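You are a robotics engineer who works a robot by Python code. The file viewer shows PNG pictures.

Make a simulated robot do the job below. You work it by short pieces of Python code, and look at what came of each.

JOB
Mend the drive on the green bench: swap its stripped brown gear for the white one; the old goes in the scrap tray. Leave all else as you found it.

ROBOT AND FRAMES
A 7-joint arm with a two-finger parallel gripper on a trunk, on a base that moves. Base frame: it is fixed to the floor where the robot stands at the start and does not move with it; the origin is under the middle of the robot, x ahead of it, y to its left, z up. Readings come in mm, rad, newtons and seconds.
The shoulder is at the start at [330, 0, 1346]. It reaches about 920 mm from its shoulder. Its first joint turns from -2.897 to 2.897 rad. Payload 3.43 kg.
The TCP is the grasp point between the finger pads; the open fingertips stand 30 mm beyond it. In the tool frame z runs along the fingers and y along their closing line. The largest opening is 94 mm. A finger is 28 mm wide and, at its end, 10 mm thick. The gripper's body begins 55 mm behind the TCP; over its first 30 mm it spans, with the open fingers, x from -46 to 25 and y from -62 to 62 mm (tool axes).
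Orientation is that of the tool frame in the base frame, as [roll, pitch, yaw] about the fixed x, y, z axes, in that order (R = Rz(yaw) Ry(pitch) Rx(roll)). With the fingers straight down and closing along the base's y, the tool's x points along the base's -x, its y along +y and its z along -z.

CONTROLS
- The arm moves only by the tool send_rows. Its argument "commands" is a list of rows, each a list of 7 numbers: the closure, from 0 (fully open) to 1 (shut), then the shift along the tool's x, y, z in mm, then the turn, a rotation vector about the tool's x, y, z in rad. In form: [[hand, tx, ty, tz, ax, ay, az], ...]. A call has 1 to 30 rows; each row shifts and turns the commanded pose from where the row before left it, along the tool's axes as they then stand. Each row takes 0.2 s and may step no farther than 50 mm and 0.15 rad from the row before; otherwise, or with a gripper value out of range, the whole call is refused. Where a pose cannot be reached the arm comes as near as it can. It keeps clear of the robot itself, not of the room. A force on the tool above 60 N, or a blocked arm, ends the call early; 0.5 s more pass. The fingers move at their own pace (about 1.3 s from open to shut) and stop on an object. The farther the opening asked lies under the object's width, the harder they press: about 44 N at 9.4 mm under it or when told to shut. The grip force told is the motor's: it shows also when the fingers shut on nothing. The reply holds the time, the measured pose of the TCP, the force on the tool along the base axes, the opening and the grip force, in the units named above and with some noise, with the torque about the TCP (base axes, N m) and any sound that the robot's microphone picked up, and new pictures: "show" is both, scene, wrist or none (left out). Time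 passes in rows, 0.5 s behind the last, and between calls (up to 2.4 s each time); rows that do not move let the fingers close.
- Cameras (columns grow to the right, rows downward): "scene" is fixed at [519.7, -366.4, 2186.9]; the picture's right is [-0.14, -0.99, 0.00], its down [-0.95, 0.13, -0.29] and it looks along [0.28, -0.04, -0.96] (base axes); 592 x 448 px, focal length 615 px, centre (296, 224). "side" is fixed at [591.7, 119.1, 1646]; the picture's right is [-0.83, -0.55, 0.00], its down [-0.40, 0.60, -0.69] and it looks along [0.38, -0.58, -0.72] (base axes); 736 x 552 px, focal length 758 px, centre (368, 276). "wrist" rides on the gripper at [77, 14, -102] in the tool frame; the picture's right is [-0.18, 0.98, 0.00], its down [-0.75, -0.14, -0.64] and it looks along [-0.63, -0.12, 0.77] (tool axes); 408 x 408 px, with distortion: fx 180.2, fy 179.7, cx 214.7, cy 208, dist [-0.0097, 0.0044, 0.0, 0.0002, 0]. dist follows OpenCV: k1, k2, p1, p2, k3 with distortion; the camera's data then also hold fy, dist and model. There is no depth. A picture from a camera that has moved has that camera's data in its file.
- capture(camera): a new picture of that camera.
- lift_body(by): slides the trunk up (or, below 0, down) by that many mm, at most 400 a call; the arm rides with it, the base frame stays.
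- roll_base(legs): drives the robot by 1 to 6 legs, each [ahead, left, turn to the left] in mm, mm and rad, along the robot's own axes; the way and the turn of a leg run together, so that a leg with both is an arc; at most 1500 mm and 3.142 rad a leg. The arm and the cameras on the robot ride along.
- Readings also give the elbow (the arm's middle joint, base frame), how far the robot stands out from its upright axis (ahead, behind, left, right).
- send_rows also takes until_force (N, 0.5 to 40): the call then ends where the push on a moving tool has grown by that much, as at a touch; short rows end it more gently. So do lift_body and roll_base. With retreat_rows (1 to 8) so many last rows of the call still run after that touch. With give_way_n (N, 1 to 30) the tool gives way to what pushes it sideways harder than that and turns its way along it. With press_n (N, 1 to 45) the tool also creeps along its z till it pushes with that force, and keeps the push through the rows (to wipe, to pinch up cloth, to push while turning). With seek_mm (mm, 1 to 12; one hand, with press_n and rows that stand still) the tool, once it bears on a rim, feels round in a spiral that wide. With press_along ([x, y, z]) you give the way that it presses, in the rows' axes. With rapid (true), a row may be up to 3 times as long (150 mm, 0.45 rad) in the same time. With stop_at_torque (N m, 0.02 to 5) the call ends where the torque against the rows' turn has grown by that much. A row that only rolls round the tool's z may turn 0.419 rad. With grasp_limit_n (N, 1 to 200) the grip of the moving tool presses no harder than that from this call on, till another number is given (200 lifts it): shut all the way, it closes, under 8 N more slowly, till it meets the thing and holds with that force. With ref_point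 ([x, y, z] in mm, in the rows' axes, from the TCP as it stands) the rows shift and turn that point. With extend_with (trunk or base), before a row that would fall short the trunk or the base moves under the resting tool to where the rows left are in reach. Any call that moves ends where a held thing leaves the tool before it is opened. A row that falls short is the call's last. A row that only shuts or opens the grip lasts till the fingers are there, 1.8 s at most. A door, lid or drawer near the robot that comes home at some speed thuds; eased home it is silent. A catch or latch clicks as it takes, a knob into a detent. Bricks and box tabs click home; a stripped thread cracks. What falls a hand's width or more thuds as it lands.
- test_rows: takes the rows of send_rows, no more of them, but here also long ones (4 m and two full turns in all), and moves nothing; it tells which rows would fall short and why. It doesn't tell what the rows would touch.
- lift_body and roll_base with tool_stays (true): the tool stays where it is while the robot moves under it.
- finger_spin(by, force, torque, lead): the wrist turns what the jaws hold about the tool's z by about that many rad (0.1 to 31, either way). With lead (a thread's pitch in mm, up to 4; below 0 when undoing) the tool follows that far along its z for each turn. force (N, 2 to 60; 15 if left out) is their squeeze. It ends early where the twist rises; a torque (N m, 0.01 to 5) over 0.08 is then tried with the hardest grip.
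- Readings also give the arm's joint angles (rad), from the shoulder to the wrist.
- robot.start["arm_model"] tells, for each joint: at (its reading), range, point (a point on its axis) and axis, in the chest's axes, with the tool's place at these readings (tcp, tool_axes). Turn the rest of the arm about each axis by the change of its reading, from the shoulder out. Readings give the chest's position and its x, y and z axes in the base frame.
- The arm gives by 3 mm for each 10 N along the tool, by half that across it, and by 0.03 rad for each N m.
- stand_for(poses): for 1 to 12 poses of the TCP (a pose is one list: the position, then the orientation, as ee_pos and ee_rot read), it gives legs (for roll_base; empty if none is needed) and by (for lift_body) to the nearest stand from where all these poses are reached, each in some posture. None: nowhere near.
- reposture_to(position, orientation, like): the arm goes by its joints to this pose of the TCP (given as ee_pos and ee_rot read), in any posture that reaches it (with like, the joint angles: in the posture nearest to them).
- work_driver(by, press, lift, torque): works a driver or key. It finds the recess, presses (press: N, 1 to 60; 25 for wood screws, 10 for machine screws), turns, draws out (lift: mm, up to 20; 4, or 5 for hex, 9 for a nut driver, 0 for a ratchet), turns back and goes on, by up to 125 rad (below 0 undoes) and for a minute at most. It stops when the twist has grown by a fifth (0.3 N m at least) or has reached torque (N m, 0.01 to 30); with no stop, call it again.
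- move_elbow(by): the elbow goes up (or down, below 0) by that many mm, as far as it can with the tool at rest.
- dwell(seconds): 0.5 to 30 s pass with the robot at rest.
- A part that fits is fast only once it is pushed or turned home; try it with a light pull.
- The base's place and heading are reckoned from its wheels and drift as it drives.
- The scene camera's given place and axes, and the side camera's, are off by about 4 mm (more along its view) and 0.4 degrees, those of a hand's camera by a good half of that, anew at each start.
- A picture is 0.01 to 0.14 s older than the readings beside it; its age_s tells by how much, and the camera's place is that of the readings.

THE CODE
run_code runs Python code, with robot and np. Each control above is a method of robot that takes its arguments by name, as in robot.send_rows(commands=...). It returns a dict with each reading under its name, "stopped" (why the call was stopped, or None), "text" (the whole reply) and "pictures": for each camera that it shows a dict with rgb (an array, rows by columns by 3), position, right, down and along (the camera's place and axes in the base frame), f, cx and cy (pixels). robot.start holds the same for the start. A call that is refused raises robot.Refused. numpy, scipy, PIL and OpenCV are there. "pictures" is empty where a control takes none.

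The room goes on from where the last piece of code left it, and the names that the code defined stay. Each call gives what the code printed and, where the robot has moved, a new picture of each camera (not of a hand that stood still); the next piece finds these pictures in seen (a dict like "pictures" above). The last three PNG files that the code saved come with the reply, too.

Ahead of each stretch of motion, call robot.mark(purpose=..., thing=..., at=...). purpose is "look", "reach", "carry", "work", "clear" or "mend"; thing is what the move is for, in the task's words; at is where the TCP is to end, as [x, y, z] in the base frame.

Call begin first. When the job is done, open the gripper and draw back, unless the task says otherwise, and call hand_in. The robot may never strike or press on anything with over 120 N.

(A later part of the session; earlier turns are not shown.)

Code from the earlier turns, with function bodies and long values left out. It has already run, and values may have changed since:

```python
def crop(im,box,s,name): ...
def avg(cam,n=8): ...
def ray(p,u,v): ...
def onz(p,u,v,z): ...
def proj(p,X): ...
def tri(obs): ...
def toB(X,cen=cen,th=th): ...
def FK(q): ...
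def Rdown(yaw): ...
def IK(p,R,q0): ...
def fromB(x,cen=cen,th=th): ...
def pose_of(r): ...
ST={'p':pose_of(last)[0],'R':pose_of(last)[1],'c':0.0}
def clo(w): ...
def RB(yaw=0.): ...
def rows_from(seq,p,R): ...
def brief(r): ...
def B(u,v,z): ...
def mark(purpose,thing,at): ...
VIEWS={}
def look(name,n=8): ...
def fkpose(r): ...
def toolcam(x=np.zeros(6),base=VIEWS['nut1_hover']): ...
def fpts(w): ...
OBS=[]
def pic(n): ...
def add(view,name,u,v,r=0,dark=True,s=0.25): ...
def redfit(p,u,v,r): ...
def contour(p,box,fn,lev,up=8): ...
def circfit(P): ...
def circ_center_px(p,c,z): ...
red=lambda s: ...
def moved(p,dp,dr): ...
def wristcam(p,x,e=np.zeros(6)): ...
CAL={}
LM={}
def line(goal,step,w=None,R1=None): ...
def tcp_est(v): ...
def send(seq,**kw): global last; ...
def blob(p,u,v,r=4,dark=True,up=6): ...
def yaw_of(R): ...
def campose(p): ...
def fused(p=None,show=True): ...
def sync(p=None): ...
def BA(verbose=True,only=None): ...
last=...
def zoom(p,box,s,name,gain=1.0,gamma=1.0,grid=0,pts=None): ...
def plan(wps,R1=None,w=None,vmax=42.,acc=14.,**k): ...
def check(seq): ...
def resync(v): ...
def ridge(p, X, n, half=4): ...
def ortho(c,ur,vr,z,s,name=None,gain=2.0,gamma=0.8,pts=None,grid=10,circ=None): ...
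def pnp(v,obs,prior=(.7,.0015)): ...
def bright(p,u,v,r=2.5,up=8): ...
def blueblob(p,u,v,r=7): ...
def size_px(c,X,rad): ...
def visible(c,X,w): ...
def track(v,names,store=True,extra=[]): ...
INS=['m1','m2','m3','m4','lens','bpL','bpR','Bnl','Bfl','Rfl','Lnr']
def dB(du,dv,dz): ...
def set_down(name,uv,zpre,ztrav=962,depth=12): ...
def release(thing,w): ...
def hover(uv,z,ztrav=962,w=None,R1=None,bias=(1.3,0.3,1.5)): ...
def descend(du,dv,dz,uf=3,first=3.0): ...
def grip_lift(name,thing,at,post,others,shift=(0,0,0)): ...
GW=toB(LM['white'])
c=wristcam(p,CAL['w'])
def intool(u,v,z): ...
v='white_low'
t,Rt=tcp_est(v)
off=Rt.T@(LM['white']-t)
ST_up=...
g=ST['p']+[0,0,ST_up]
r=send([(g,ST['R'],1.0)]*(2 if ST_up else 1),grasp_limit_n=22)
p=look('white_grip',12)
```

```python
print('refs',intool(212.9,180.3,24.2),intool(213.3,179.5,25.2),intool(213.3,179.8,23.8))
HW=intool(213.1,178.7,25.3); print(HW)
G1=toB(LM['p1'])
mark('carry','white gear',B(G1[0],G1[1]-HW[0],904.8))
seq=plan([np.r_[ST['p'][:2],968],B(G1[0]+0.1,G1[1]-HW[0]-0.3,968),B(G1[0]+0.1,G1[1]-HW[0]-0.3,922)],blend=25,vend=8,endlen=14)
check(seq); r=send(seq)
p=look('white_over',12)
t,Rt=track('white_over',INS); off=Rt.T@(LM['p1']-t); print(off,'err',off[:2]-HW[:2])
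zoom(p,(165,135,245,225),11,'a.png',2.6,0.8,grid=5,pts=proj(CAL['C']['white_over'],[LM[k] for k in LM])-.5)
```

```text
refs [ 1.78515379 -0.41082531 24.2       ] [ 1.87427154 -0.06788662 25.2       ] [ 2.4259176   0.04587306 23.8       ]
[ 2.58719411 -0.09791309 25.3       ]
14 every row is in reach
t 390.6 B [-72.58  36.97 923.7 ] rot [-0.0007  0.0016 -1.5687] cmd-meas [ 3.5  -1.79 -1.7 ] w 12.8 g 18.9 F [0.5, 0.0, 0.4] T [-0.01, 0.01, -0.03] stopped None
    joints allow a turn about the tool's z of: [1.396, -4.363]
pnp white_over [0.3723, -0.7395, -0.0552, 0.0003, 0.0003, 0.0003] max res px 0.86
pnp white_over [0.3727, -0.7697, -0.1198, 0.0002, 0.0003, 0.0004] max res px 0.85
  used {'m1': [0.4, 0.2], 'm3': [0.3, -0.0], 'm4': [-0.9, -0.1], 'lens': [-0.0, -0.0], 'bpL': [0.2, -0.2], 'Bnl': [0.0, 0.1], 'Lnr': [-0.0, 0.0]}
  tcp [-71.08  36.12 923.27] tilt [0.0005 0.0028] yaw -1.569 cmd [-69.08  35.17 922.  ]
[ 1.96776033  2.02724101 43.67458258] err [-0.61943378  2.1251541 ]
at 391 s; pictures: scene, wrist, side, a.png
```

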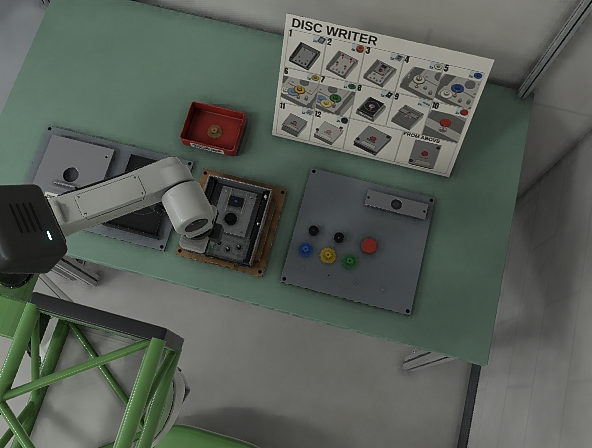

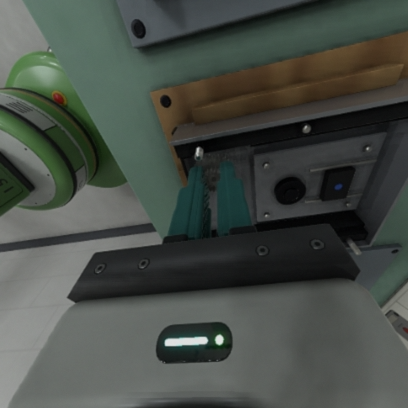

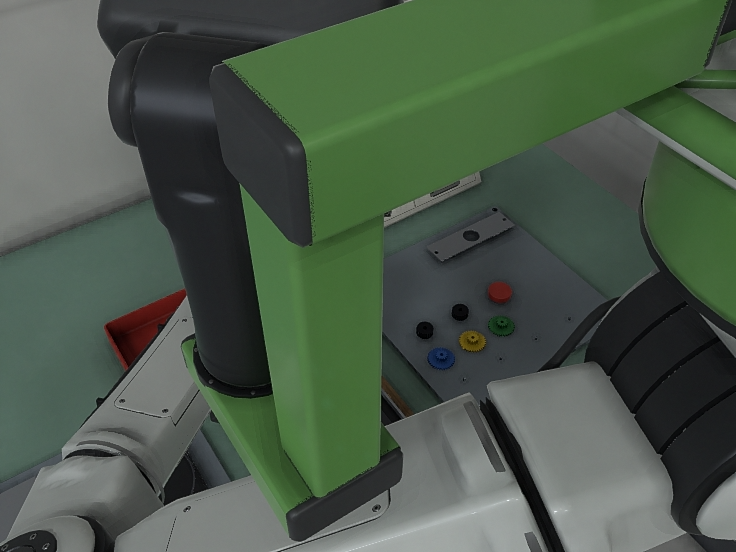

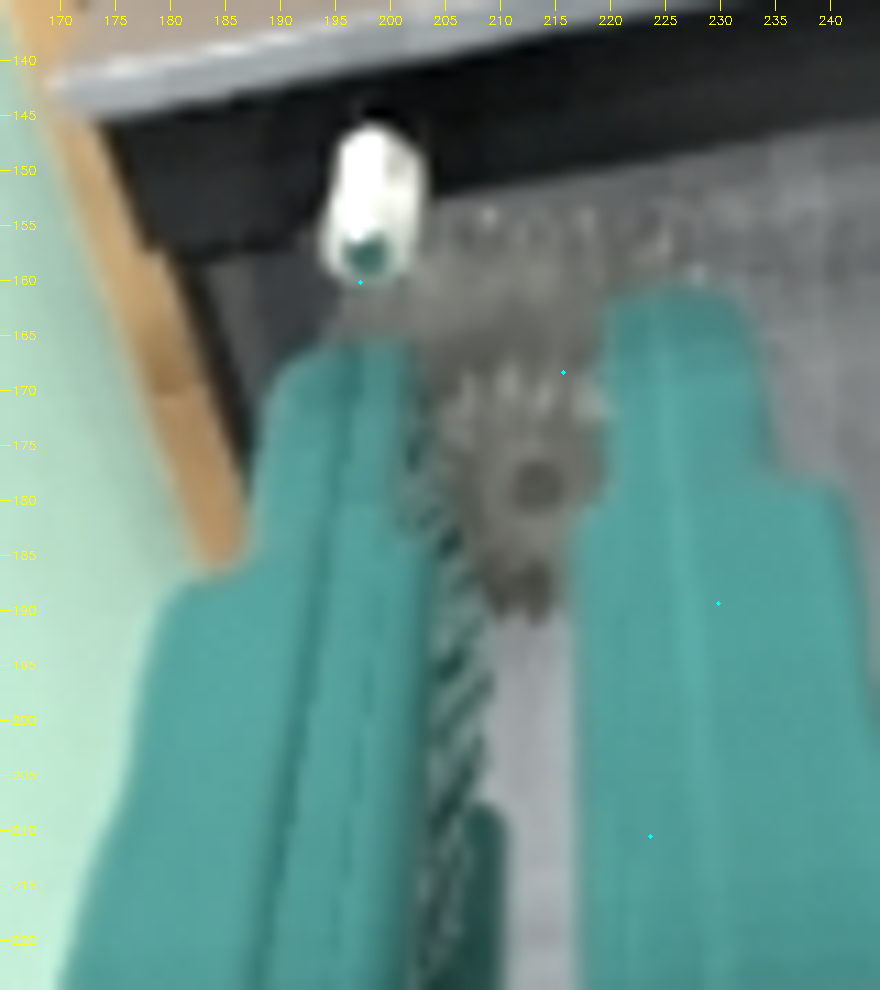

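```python
TW=np.array([HW[0]+0.14,HW[1]+0.26])
r=descend(1.3,-0.4,-6.2,first=3.0)
p=look('white_near',12)
t,Rt=track('white_near',INS); off=Rt.T@(LM['p1']-t); print(off,'err',off[:2]-TW)
```

```text
t 391.9 B [-68.77  35.64 917.1 ] rot [-0.0007  0.0016 -1.5687] cmd-meas [ 0.98 -0.87 -1.3 ] w 12.8 g 19.5 F [0.1, -0.2, 1.1] T [-0.02, 0.02, 0.02] stopped None
    joints allow a turn about the tool's z of: [1.396, -4.363]
pnp white_near [-0.7081, 0.3038, -0.6047, 0.0008, 0.0008, 0.0012] max res px 0.57
pnp white_near [-0.71, 0.3081, -0.5983, 0.0008, 0.0008, 0.0012] max res px 0.57
  used {'m1': [-0.0, -0.6], 'm3': [0.2, 0.1], 'm4': [-0.3, -0.3], 'lens': [0.1, 0.0], 'bpL': [0.1, -0.1], 'Bnl': [-0.1, 0.2], 'Lnr': [-0.0, 0.1]}
  tcp [-68.34  35.12 916.36] tilt [0.0021 0.0023] yaw -1.5682 cmd [-67.78  34.77 915.8 ]
[ 2.90802466 -0.72126359 36.77887832] err [ 0.18083055 -0.8833505 ]
at 392 s; pictures: scene, wrist, side
```

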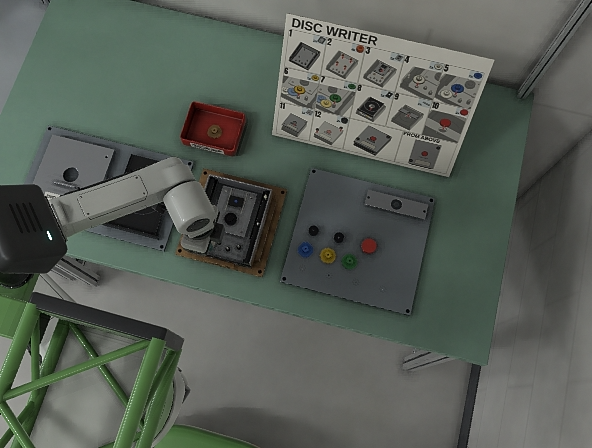

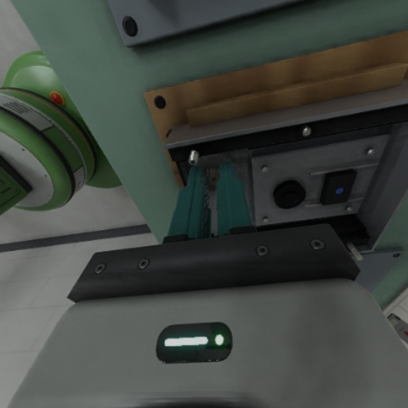

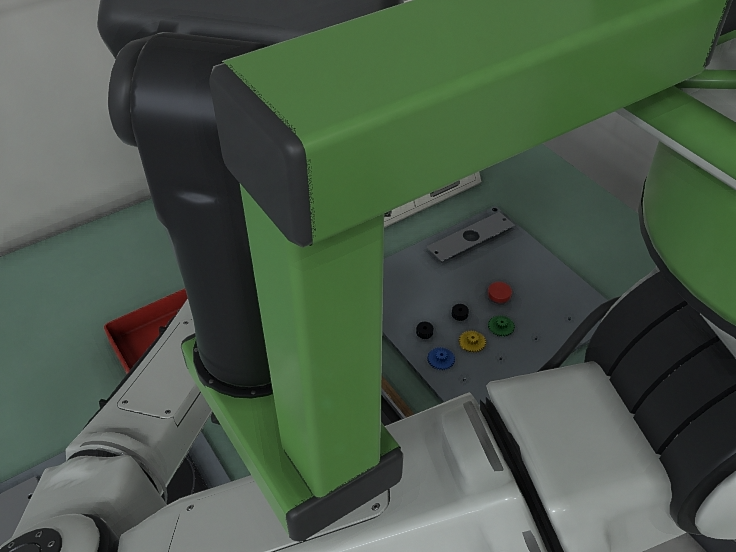

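```python
def insert(du,dv,depth,uf=4,step=1.2):
    a=ST['p'].copy()
    seq=[(a+dB(du,dv,-0.2),ST['R'],ST['c']),(a+dB(du,dv,-0.8),ST['R'],ST['c'])]
    n=int(np.ceil((depth-0.8)/step)); seq+=[(a+dB(du,dv,-0.8-(depth-0.8)*i/n),ST['R'],ST['c']) for i in range(1,n+1)]
    return send(seq,until_force=uf)
r=insert(-0.8,0.1,14.5)
p=look('white_in',12)
t,Rt=track('white_in',INS); off=Rt.T@(LM['p1']-t); print(off,'err',off[:2]-TW)
zoom(p,(165,135,245,225),11,'a.png',2.6,0.8,grid=5)
```

```text
t 395.4 B [-68.84  35.29 906.3 ] rot [-0.0007  0.0016 -1.5687] cmd-meas [ 0.25 -0.41  0.  ] w 12.8 g 19.3 F [-0.3, -0.3, 1.6] T [0.02, -0.02, -0.03] stopped stopped in row 14: the force on the tool changed by as much as was asked; the commanded pose now lies on the row's line, as far along as the tool got
    joints allow a turn about the tool's z of: [1.571, -4.363]
    stopped in row 14: the force on the tool changed by as much as was asked; the commanded pose now lies on the row's line, as far along as the tool got
pnp white_in [-0.2523, 0.2572, -0.8818, 0.0005, -0.0002, -0.0007] max res px 0.34
pnp white_in [-0.2532, 0.2582, -0.8819, 0.0005, -0.0002, -0.0007] max res px 0.34
  used {'m1': [-0.1, -0.2], 'm3': [0.0, -0.1], 'lens': [-0.0, 0.1], 'bpL': [-0.3, 0.1], 'Bnl': [0.3, 0.2], 'Lnr': [-0.0, -0.2]}
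  tcp [-69.04  35.5  903.98] tilt [0.0002 0.0018] yaw -1.5698 cmd [-68.58  34.87 906.3 ]
[ 2.56930241 -0.09578827 24.3888899 ] err [-0.15789169 -0.25787518]
at 395 s; pictures: scene, wrist, side, a.png
```

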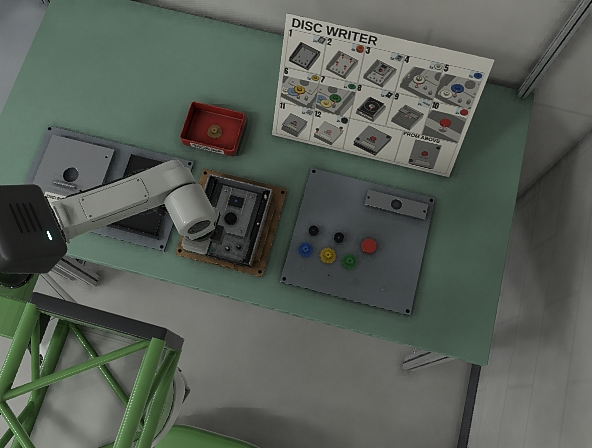

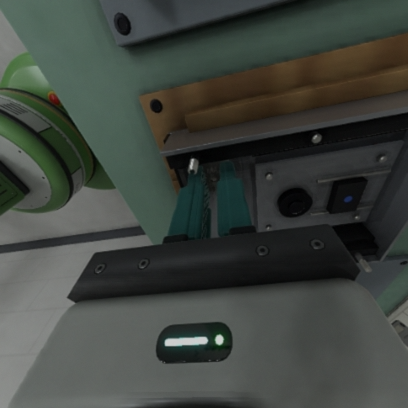

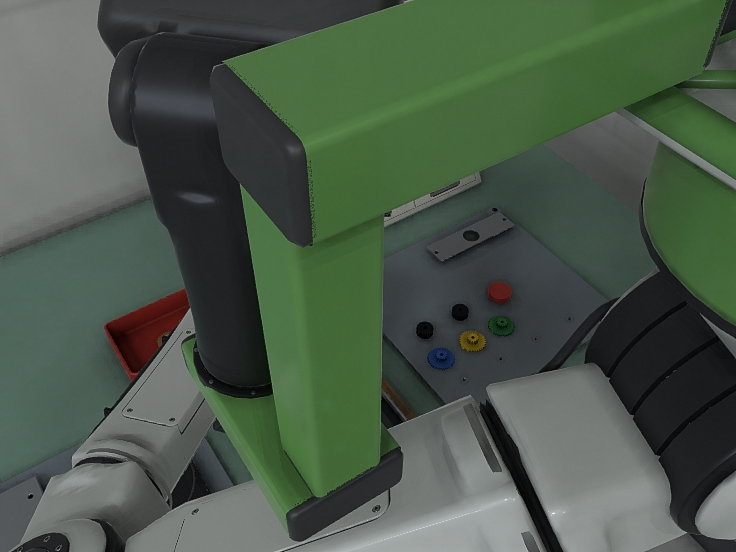

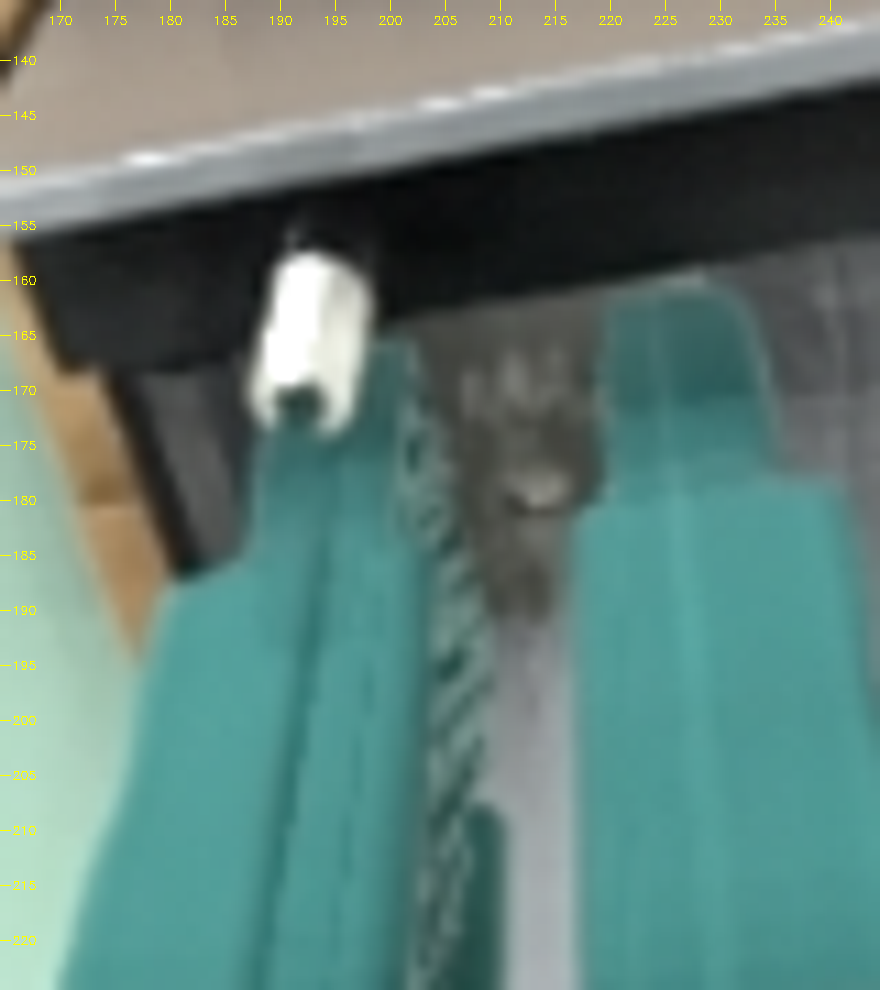

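```python
ST['p'][2]=904.3
release('white gear',18.5)
p=look('white_released'); zoom(p,(165,135,245,225),9,'c.png',2.6,0.8,grid=5)
def hover(uv,z,ztrav=962,w=None,R1=None,bias=(0,0,0)):
    seq=plan([np.r_[ST['p'][:2],ztrav],B(uv[0]+bias[0],uv[1]+bias[1],ztrav),B(uv[0]+bias[0],uv[1]+bias[1],z+bias[2])],R1,w=w,blend=25,rspan=(0.1,0.9),wspan=(0.15,0.8),vend=8,endlen=12)
    check(seq); return send(seq)
g=toB(LM['gB'])
mark('reach','blue gear',B(g[0],g[1]-2.2,901))
hover((g[0],g[1]-2.2),912,w=23,bias=(1.0,0,0))
p=look('blue2_low',12); fused(p)
c=wristcam(p,CAL['w'])
zoom(p,(165,135,245,215),11,'a.png',2.6,0.8,grid=5,pts=proj(c,[LM[k] for k in LM])-.5)
S5=avg('scene',10); zoom(S5,(185,215,260,270),14,'b.png',1.8,0.8,grid=10)
```

```text
t 396.2 B [-68.64  35.59 905.9 ] rot [-0.0015  0.0037 -1.5687] cmd-meas [ 0.05 -0.71 -1.6 ] w 18.5 g 0.2 F [-0.1, -0.3, -0.1] T [0.01, 0.02, 0.01] stopped None
    mean force: [-0.04, 0.12, 0.7]
    joints allow a turn about the tool's z of: [1.571, -4.363]
12 every row is in reach
t 399.0 B [ -25.48 -174.94  912.7 ] rot [-0.0007  0.0016 -1.5687] cmd-meas [ 0.82 -0.64 -0.7 ] w 22.9 g 0.0 F [-0.6, -0.6, -0.5] T [-0.01, 0.03, -0.03] stopped None
    joints allow a turn about the tool's z of: [2.793, -3.84]
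   cam [ -24.24 -176.63  911.87] [-0.0008  0.0027 -0.    ] yaw -1.5708
   ee [ -25.48 -174.94  912.7 ] [0.0006 0.0015 0.0021] yaw -1.5708
   fk [ -25.6  -174.8   912.63] [-0.0006  0.0019  0.0018] yaw -1.5708
   cmd [ -24.66 -175.58  912.  ] [ 0.    -0.     0.004] yaw -1.5708
at 399 s; pictures: scene, wrist, side, c.png, a.png, b.png
```

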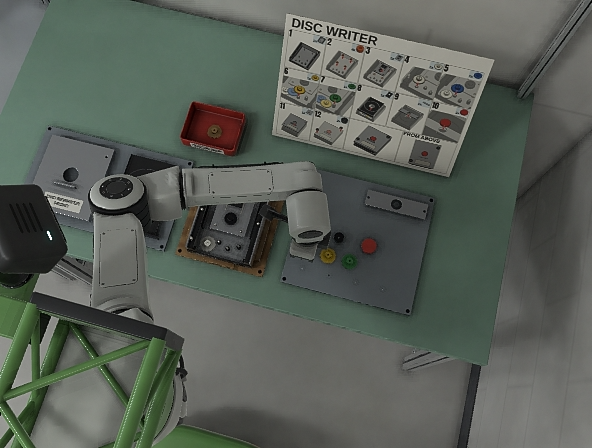

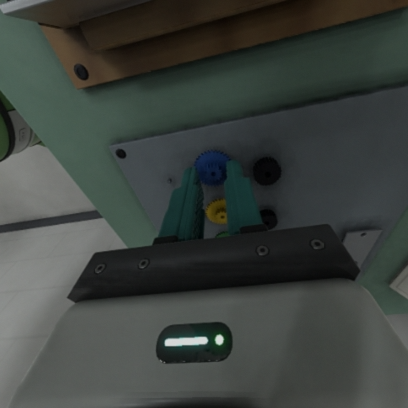

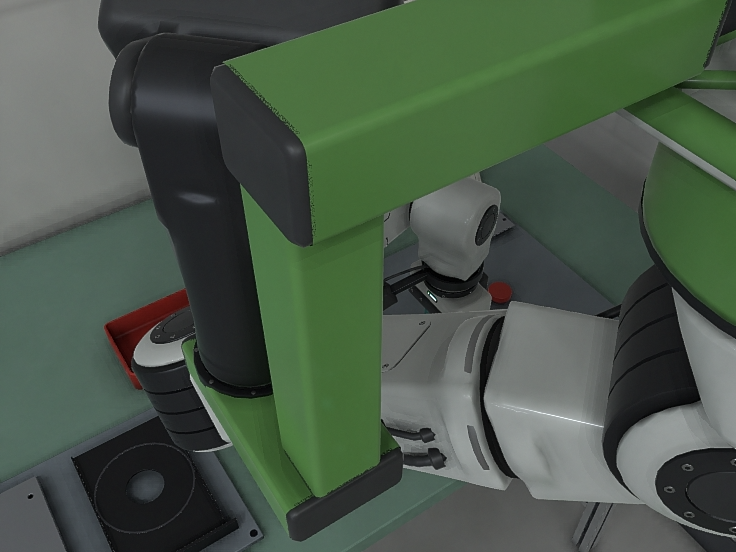

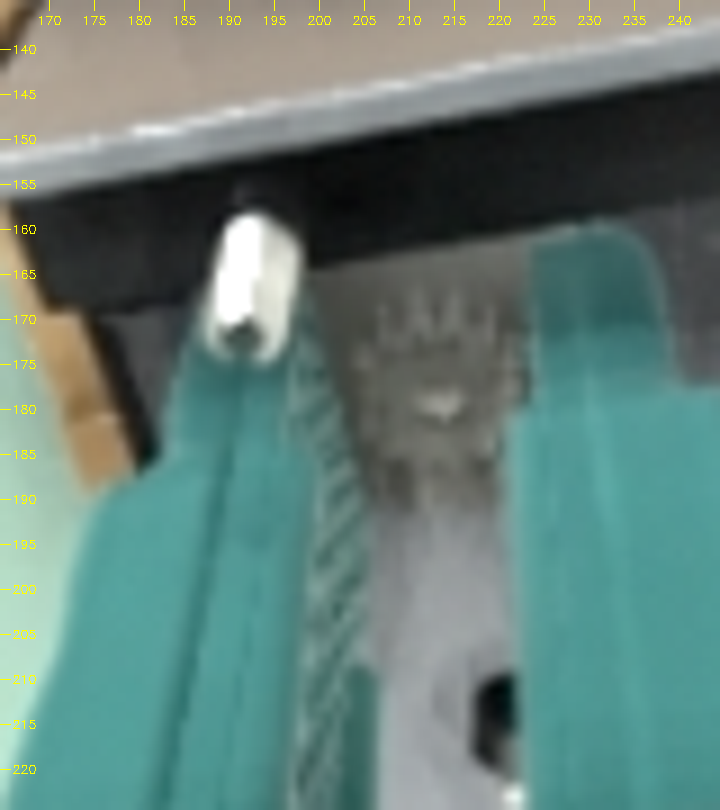

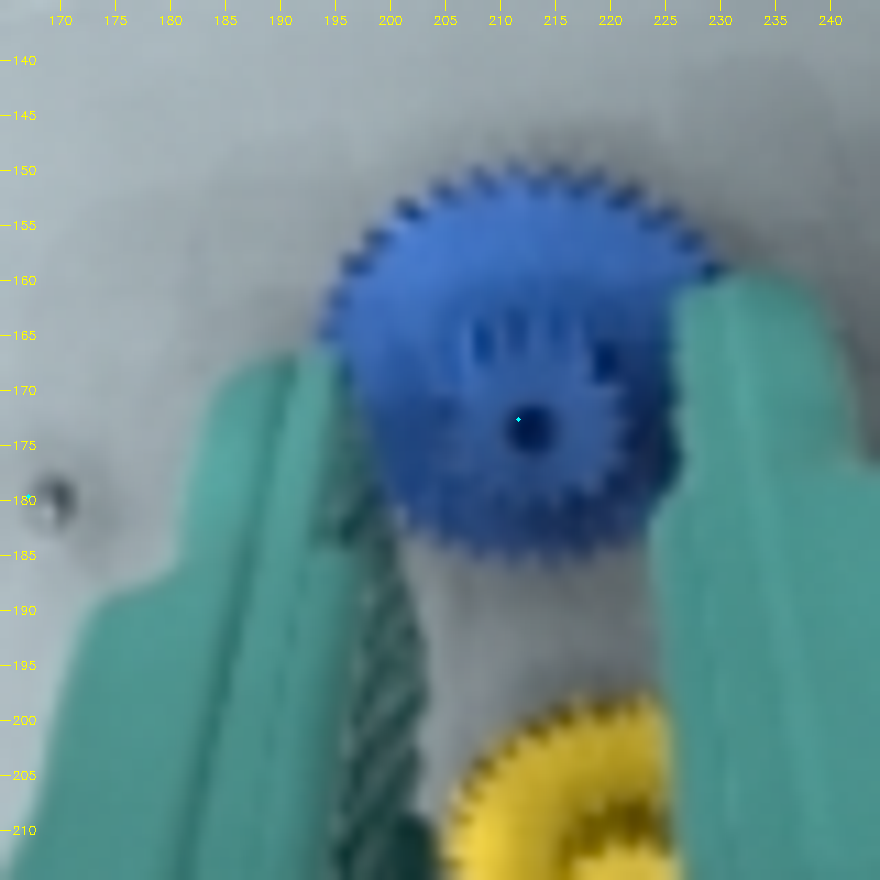

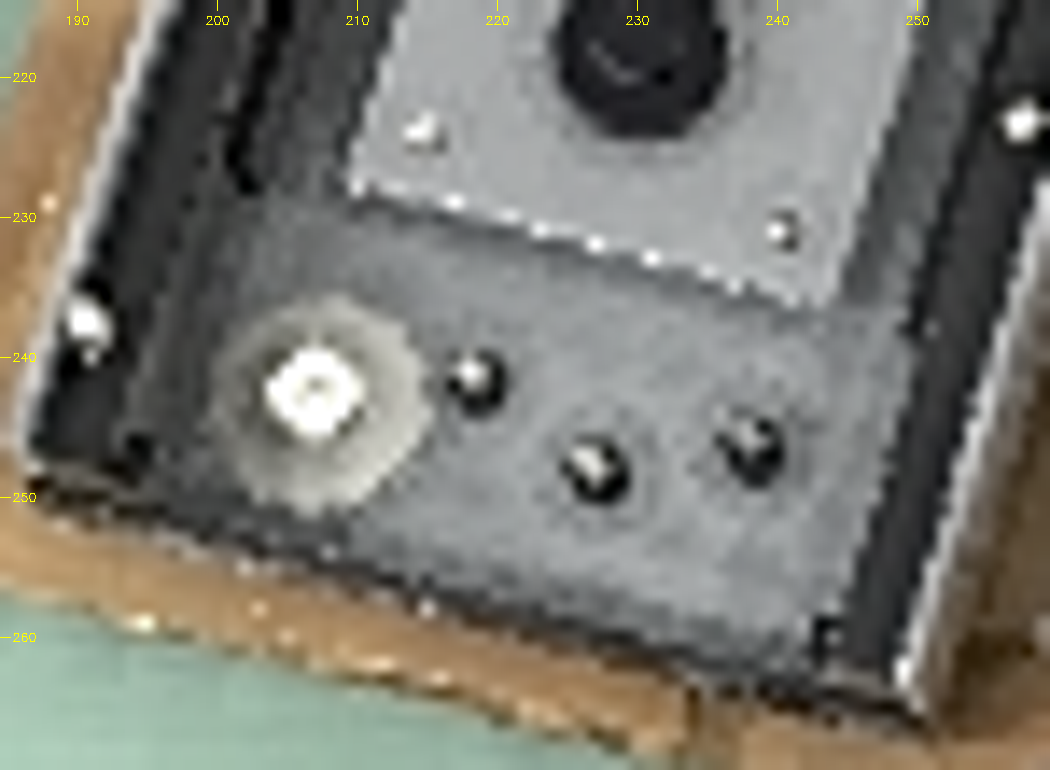

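```python
MAT=['Rnl','Bnr','Rfl','Bfr','Rfr']
def pick_gear(name,seed,ztop=877.4):
    v=name+'_low'; p=VIEWS[v]
    t,Rt=track(v,MAT); u,w=blob(p,*seed,3)
    X=onz(CAL['C'][v],u+.5,w+.5,ztop); off=Rt.T@(X-t); print('bore',round(u,2),round(w,2),toB(X).round(2),off.round(2))
    r=descend(off[1],off[0]-2.3,-(off[2]-24.0))
    up=0.8 if r['stopped'] else 0
    g=ST['p']+[0,0,up]
    r=send([(g,ST['R'],1.0)]*(2 if up else 1),grasp_limit_n=22)
    p=look(name+'_grip',16); t,Rt=track(name+'_grip',MAT); fused(p)
    zoom(p,(190,145,235,200),18,'a.png',3.5,0.8,grid=5)
    return t[2]-ztop
zB=pick_gear('blue2',(212.7,173.5)); print(zB)
u,w=blob(VIEWS['blue2_grip'],213,180,2); print(u,w,intool(u,w,zB))
zoom(VIEWS['blue_down'],(190,145,235,200),18,'b.png',3.5,0.8,grid=5)
```

```text
blob off 119.3 152.0 120.6 153.3
   blob off 79.3 70.0 81.1 71.7
   blob off 119.3 152.0 120.6 153.3
   blob off 79.3 70.0 81.1 71.7
  used {}
  tcp [ -24.24 -176.63  911.87] tilt [-0.0008  0.0027] yaw -1.5708 cmd [ -24.66 -175.58  912.  ]
bore 212.81 173.72 [ -24.83 -174.59  877.4 ] [ 2.1  -0.5  34.47]
t 400.5 B [ -25.19 -176.66  901.1 ] rot [-0.0015  0.0037 -1.5687] cmd-meas [0.03 0.88 0.43] w 22.9 g 0.3 F [0.7, -0.3, 0.2] T [-0.03, -0.02, 0.01] stopped None
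    joints allow a turn about the tool's z of: [2.793, -4.014]
t 401.5 B [ -26.89 -175.97  902.  ] rot [-0.0015  0.0037 -1.5687] cmd-meas [ 1.73  0.19 -0.47] w 12.9 g 20.0 F [-0.1, 0.6, 1.6] T [-0.02, 0.0, -0.01] stopped None
    mean force: [0.01, 0.04, 0.37]
    joints allow a turn about the tool's z of: [2.793, -4.014]
   blob off 72.4 69.5 71.7 71.2
pnp blue2_grip [0.6214, 0.2662, -0.4658, 0.0002, -0.0006, -0.0001] max res px 0.06
pnp blue2_grip [0.7733, 0.2853, -0.3455, 0.0001, -0.0006, -0.0003] max res px 0.04
  used {'Rnl': [-0.0, -0.0], 'Bnr': [0.0, -0.0]}
  tcp [ -26.19 -176.15  900.17] tilt [-0.      0.0026] yaw -1.5692 cmd [ -25.16 -175.78  901.53]
   cam [ -26.83 -176.76  900.55] [-0.0001  0.0032  0.    ] yaw -1.5689
   ee [ -26.89 -175.97  902.  ] [0.0014 0.0033 0.0003] yaw -1.5689
   fk [ -27.22 -175.86  901.37] [ 0.0012  0.0035 -0.0007] yaw -1.5689
   cmd [ -25.16 -175.78  901.53] [ 0.     -0.      0.0021] yaw -1.5689
22.76643722566496
212.73758465011286 180.66196388261852 [ 2.33196268 -0.4278468  22.76643723]
at 402 s; pictures: scene, wrist, side, a.png, b.png
```

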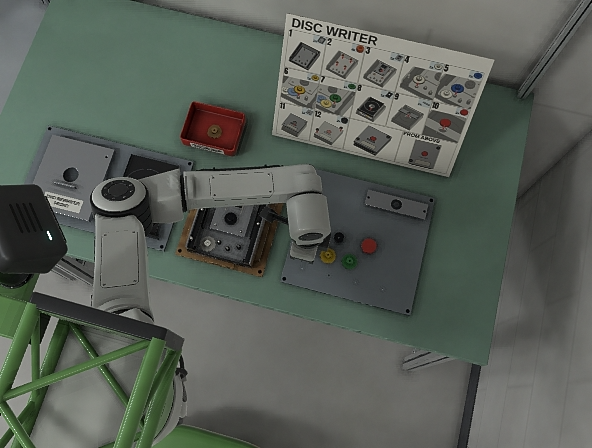

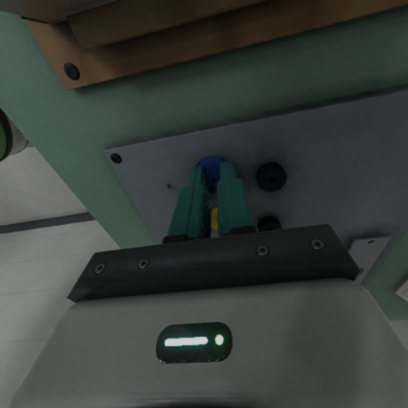

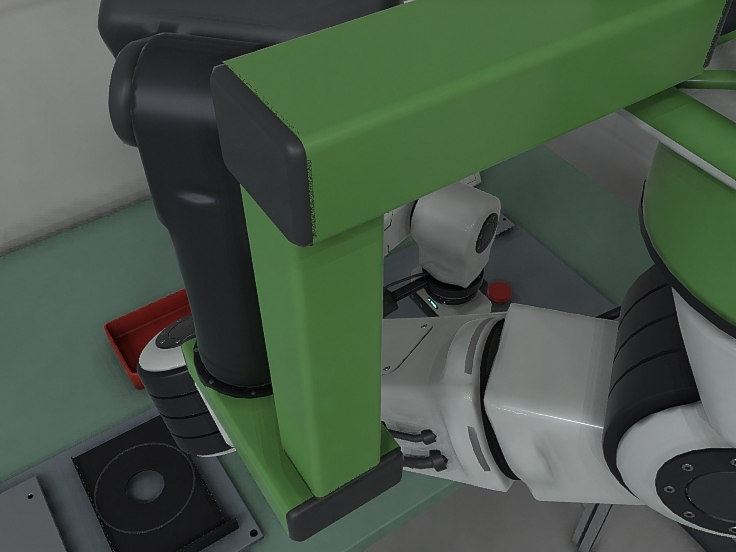

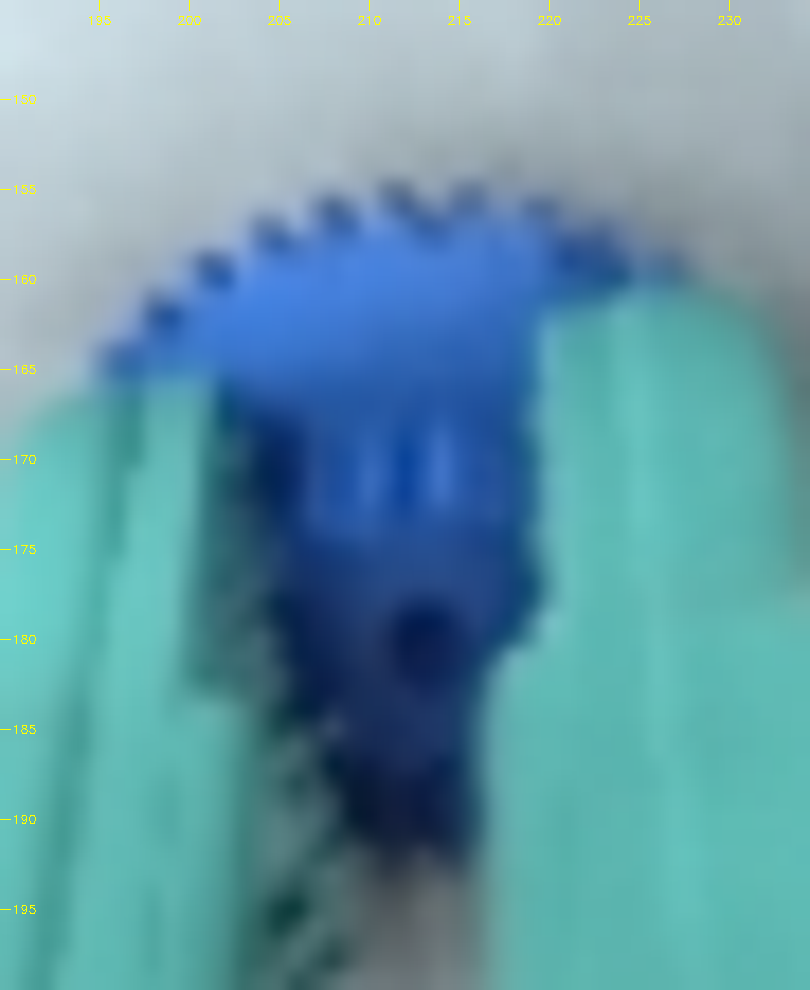

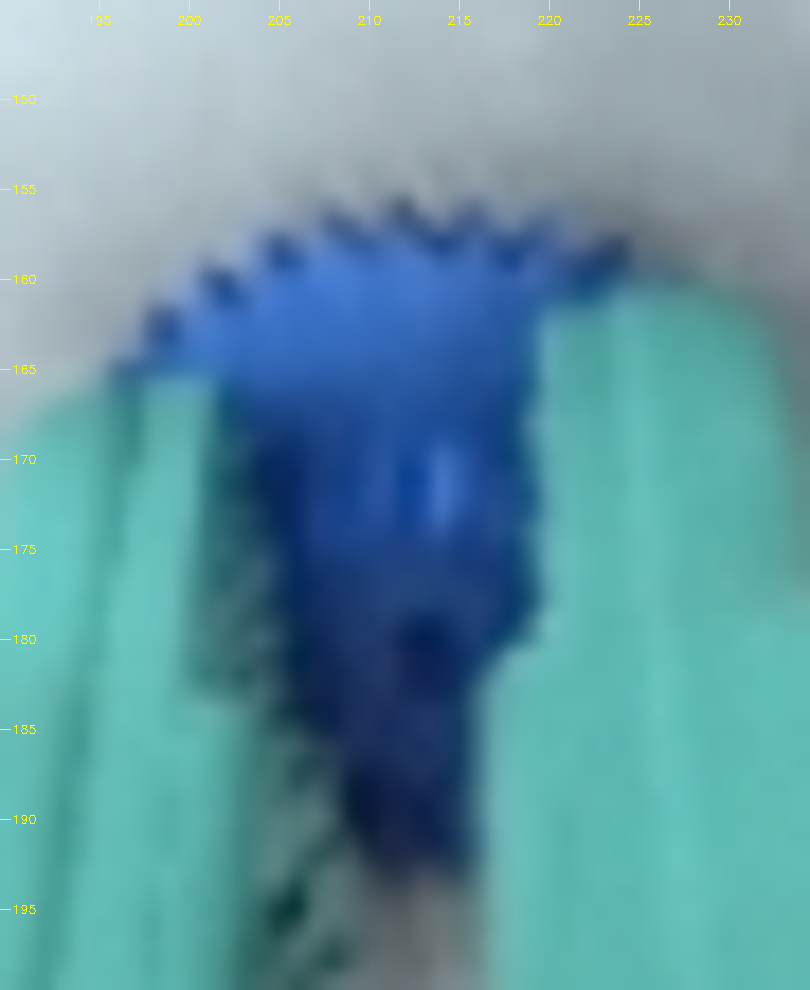

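```python
def post_in(v,k): 
    t,Rt=tcp_est(v); return Rt.T@(LM[k]-t)
for v,k in(('green_grip2','p4'),('yel_grip','p3'),('blue_grip','p2'),('brown_grip','p1'),('white_in','p1')): print(v,post_in(v,k).round(2))
TB=post_in('blue_grip','p2')+[0.55,0,0.2]
def over_post(name,k,T,thing,others,bias=(0.3,-0.3,0)):
    G=toB(LM[k]); uv=(G[0]-T[1]+bias[0],G[1]-T[0]+bias[1])
    mark('carry',thing,B(G[0]-T[1],G[1]-T[0],G[2]+T[2]))
    seq=plan([np.r_[ST['p'][:2],964],B(*uv,964),B(*uv,G[2]+T[2]+14+bias[2])],blend=25,vend=4,endlen=10)
    check(seq); r=send(seq)
    p=look(name+'_near',12)
    t,Rt=track(name+'_near',INS+others); off=Rt.T@(LM[k]-t); print('post',off.round(2),'err',(off-T).round(2))
    zoom(p,(165,125,245,215),11,'a.png',2.6,0.8,grid=5,pts=proj(CAL['C'][name+'_near'],[LM[k] for k in LM])-.5)
    return off-T
err=over_post('blue2','p2',TB,'blue gear',[])
```

```text
green_grip2 [ 2.26 -0.11 24.02]
yel_grip [ 2.22  0.26 24.82]
blue_grip [ 2.04  0.38 23.96]
brown_grip [ 2.57  0.31 23.76]
white_in [ 2.57 -0.1  24.39]
12 every row is in reach
t 404.2 B [-59.75  13.94 921.1 ] rot [-0.0015  0.0037 -1.5687] cmd-meas [ 0.07 -1.35 -0.05] w 12.8 g 20.3 F [-0.4, -0.6, 0.7] T [-0.06, -0.03, 0.01] stopped None
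    joints allow a turn about the tool's z of: [1.571, -4.189]
   blob off 138.0 71.7 137.2 69.4
pnp blue2_near [-0.9201, -0.8132, -0.3364, -0.0001, 0.0003, 0.0012] max res px 0.5
pnp blue2_near [-0.8328, -0.9041, -0.7035, -0.0006, -0.0001, 0.0007] max res px 0.44
  used {'m1': [-0.1, 0.3], 'm3': [0.2, -0.0], 'm4': [0.3, -0.4], 'lens': [-0.1, 0.0], 'bpL': [-0.4, 0.2], 'Bnl': [0.1, -0.0]}
  tcp [-59.64  13.65 919.95] tilt [0.0009 0.0027] yaw -1.57 cmd [-59.69  12.58 921.05]
post [ 1.83  0.15 37.06] err [-0.76 -0.24 12.9 ]
at 404 s; pictures: scene, wrist, side, a.png
```

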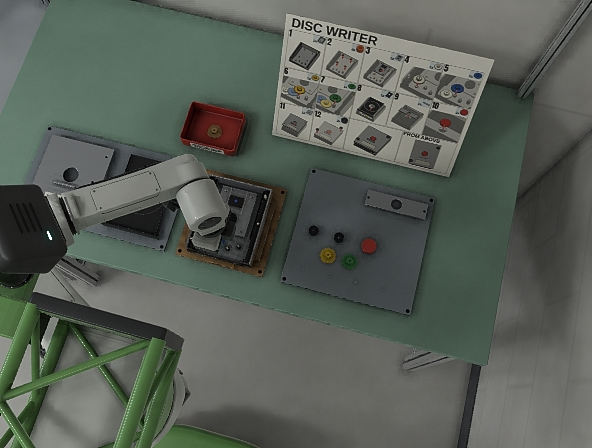

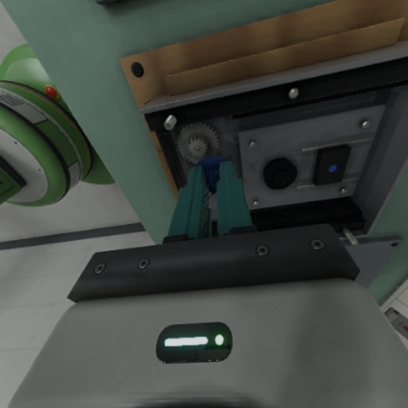

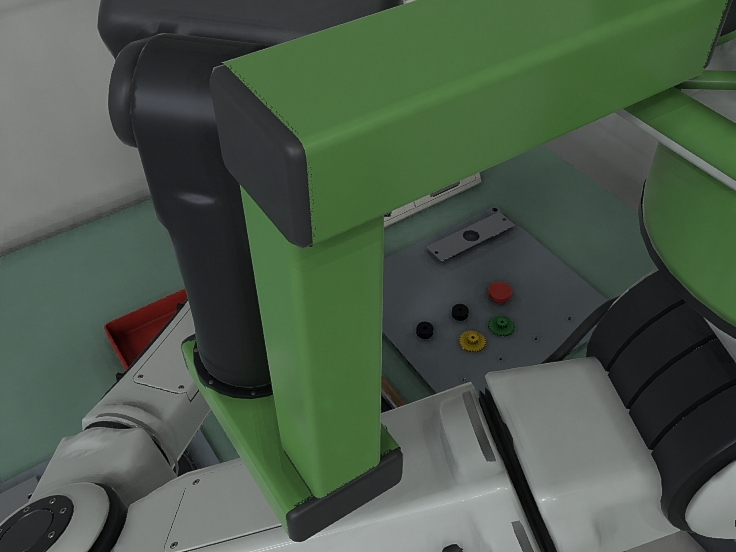

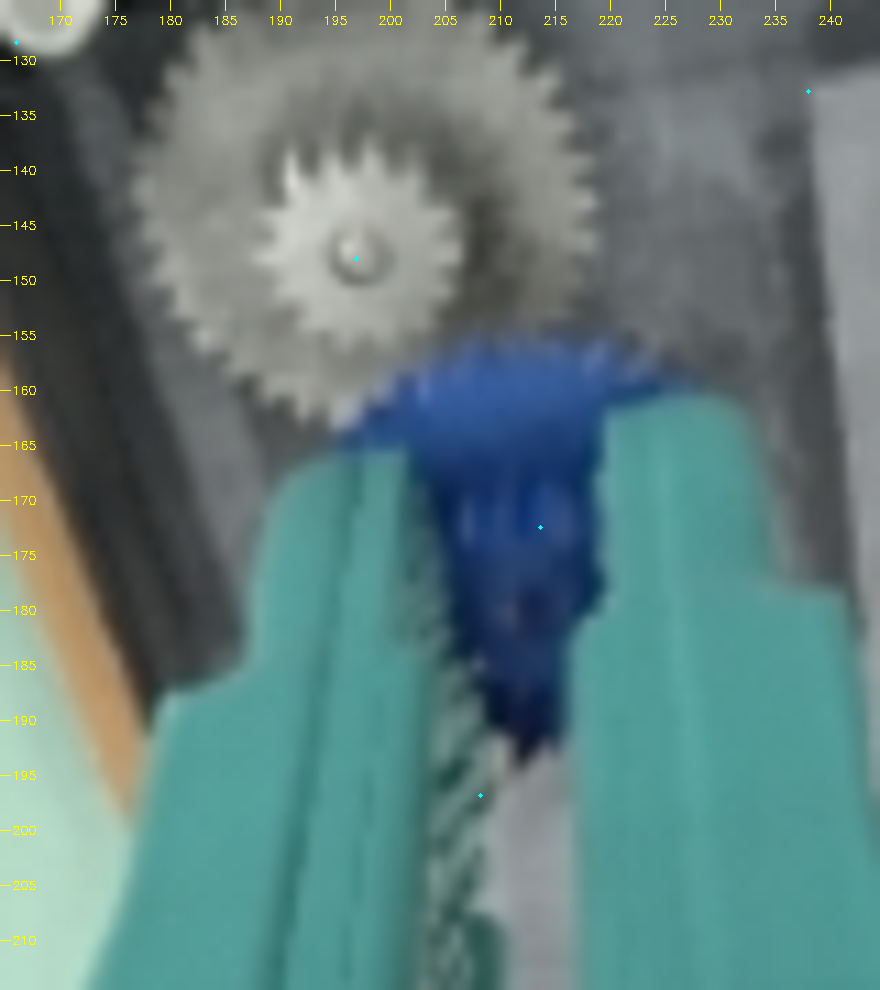

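```python
def seat(name,k,T,du,dv,depth,others=[]):
    r=insert(du,dv,depth)
    p=look(name+'_in',12)
    t,Rt=track(name+'_in',INS+others); off=Rt.T@(LM[k]-t); print('post',off.round(2),'err',(off-T).round(2))
    zoom(p,(165,125,245,215),11,'a.png',2.6,0.8,grid=5)
    return off-T,t
err,t=seat('blue2','p2',TB,-0.15,-0.5,16)
```

```text
t 406.6 B [-61.74  13.75 915.5 ] rot [-0.0015  0.0037 -1.5687] cmd-meas [ 1.9  -1.67  0.  ] w 12.8 g 20.5 F [-0.3, -1.1, 2.0] T [-0.03, 0.02, 0.05] stopped stopped in row 10: the force on the tool changed by as much as was asked; the commanded pose now lies on the row's line, as far along as the tool got
    joints allow a turn about the tool's z of: [1.745, -4.363]
    stopped in row 10: the force on the tool changed by as much as was asked; the commanded pose now lies on the row's line, as far along as the tool got
pnp blue2_in [-0.6858, -0.138, -0.03, -0.0001, -0.0001, -0.001] max res px 0.62
pnp blue2_in [-0.6897, -0.1408, -0.0317, -0.0001, -0.0001, -0.001] max res px 0.61
  used {'m1': [0.2, 0.6], 'm3': [0.2, 0.1], 'm4': [0.1, -0.2], 'lens': [-0.1, 0.0], 'bpL': [-0.4, 0.0], 'Bnl': [0.1, -0.2]}
  tcp [-60.47  11.95 914.78] tilt [0.0011 0.0021] yaw -1.569 cmd [-59.84  12.08 915.5 ]
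post [ 3.51  0.94 31.89] err [0.92 0.56 7.73]
at 407 s; pictures: scene, wrist, side, a.png
```

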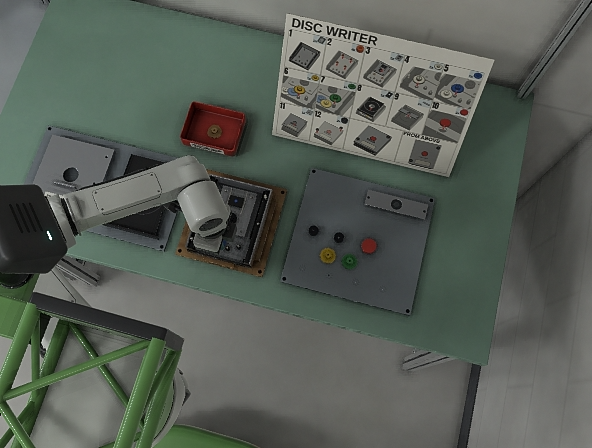

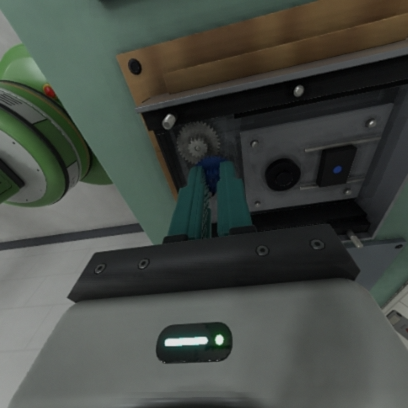

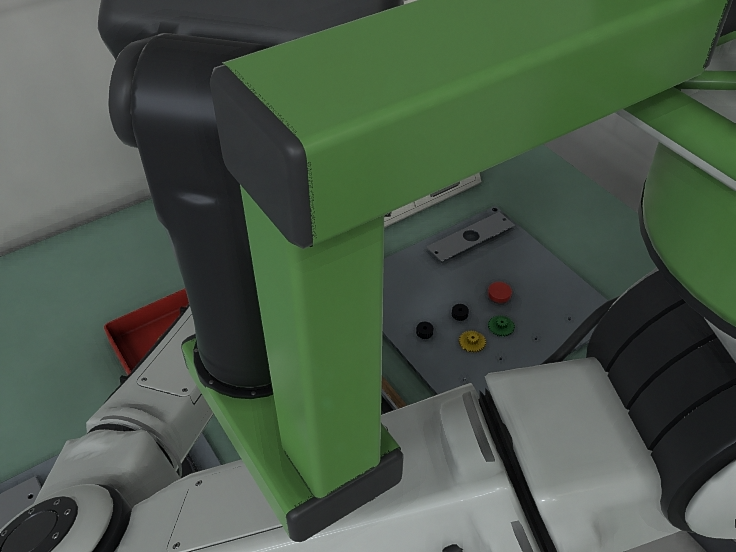

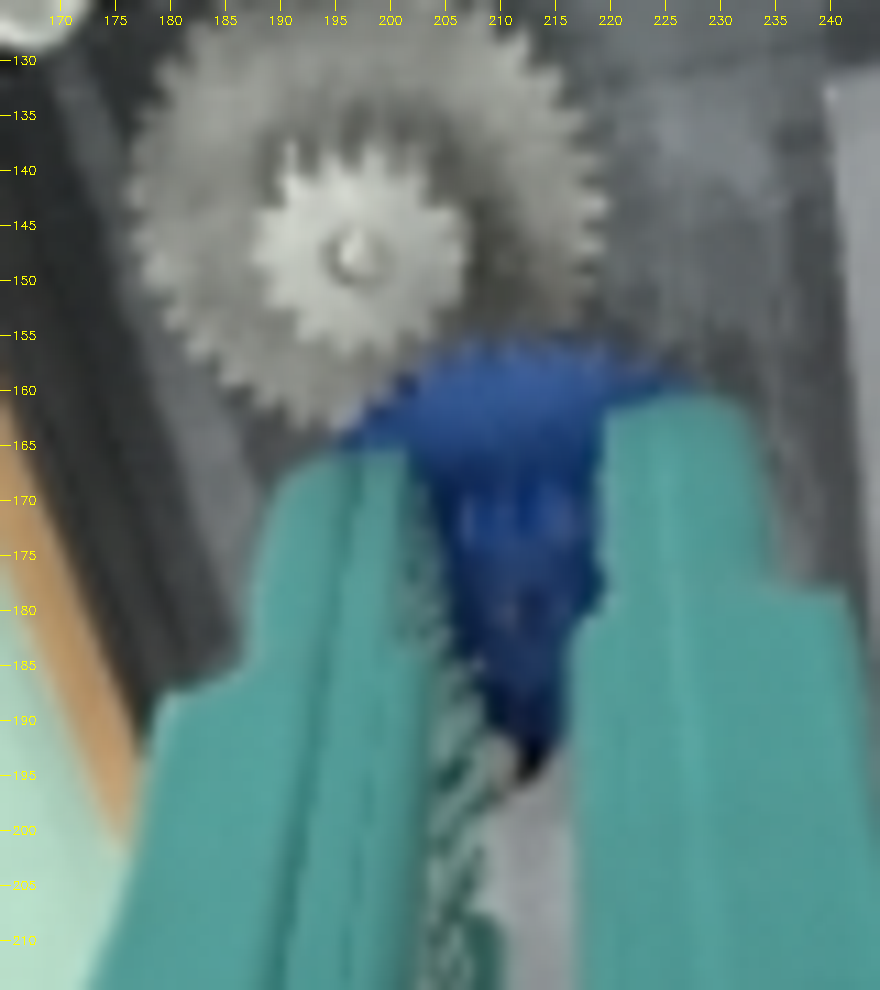

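```python
def reseat(name,k,T,du,dv,depth,others=[],uf=4):
    a=ST['p'].copy()
    seq=[(a+dB(du,dv,0.2),ST['R'],ST['c']),(a+dB(du,dv,0),ST['R'],ST['c'])]
    n=int(np.ceil(depth/1.1)); seq+=[(a+dB(du,dv,-depth*i/n),ST['R'],ST['c']) for i in range(1,n+1)]
    r=send(seq,until_force=uf)
    p=look(name+'_in',12)
    t,Rt=track(name+'_in',INS+others); off=Rt.T@(LM[k]-t); print('post',off.round(2),'err',(off-T).round(2))
    zoom(p,(165,125,245,215),11,'a.png',2.6,0.8,grid=5)
    return off-T,t
err,t=reseat('blue3','p2',TB,0.5,0.75,11)
```

```text
t 409.8 B [-59.95  12.34 906.7 ] rot [-0.0015  0.0037 -1.5687] cmd-meas [0.61 0.5  0.  ] w 12.8 g 20.2 F [-0.3, 0.0, 1.2] T [0.0, 0.02, 0.02] stopped stopped in row 12: the force on the tool changed by as much as was asked; the commanded pose now lies on the row's line, as far along as the tool got
    joints allow a turn about the tool's z of: [1.745, -4.363]
    stopped in row 12: the force on the tool changed by as much as was asked; the commanded pose now lies on the row's line, as far along as the tool got
pnp blue3_in [-1.1156, -0.1335, -1.5909, 0.0001, 0.0006, 0.0009] max res px 0.57
pnp blue3_in [-1.2471, 0.0002, -1.6719, -0.0006, 0.0002, 0.0012] max res px 0.44
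  used {'m1': [-0.3, 0.4], 'm3': [0.1, 0.0], 'm4': [0.2, -0.1], 'lens': [0.0, -0.1], 'bpL': [-0.4, -0.1], 'Bnl': [0.1, 0.0]}
  tcp [-59.74  12.49 905.91] tilt [0.0018 0.0024] yaw -1.5694 cmd [-59.34  12.83 906.7 ]
post [ 2.97  0.21 23.02] err [ 0.38 -0.17 -1.14]
at 410 s; pictures: scene, wrist, side, a.png
```

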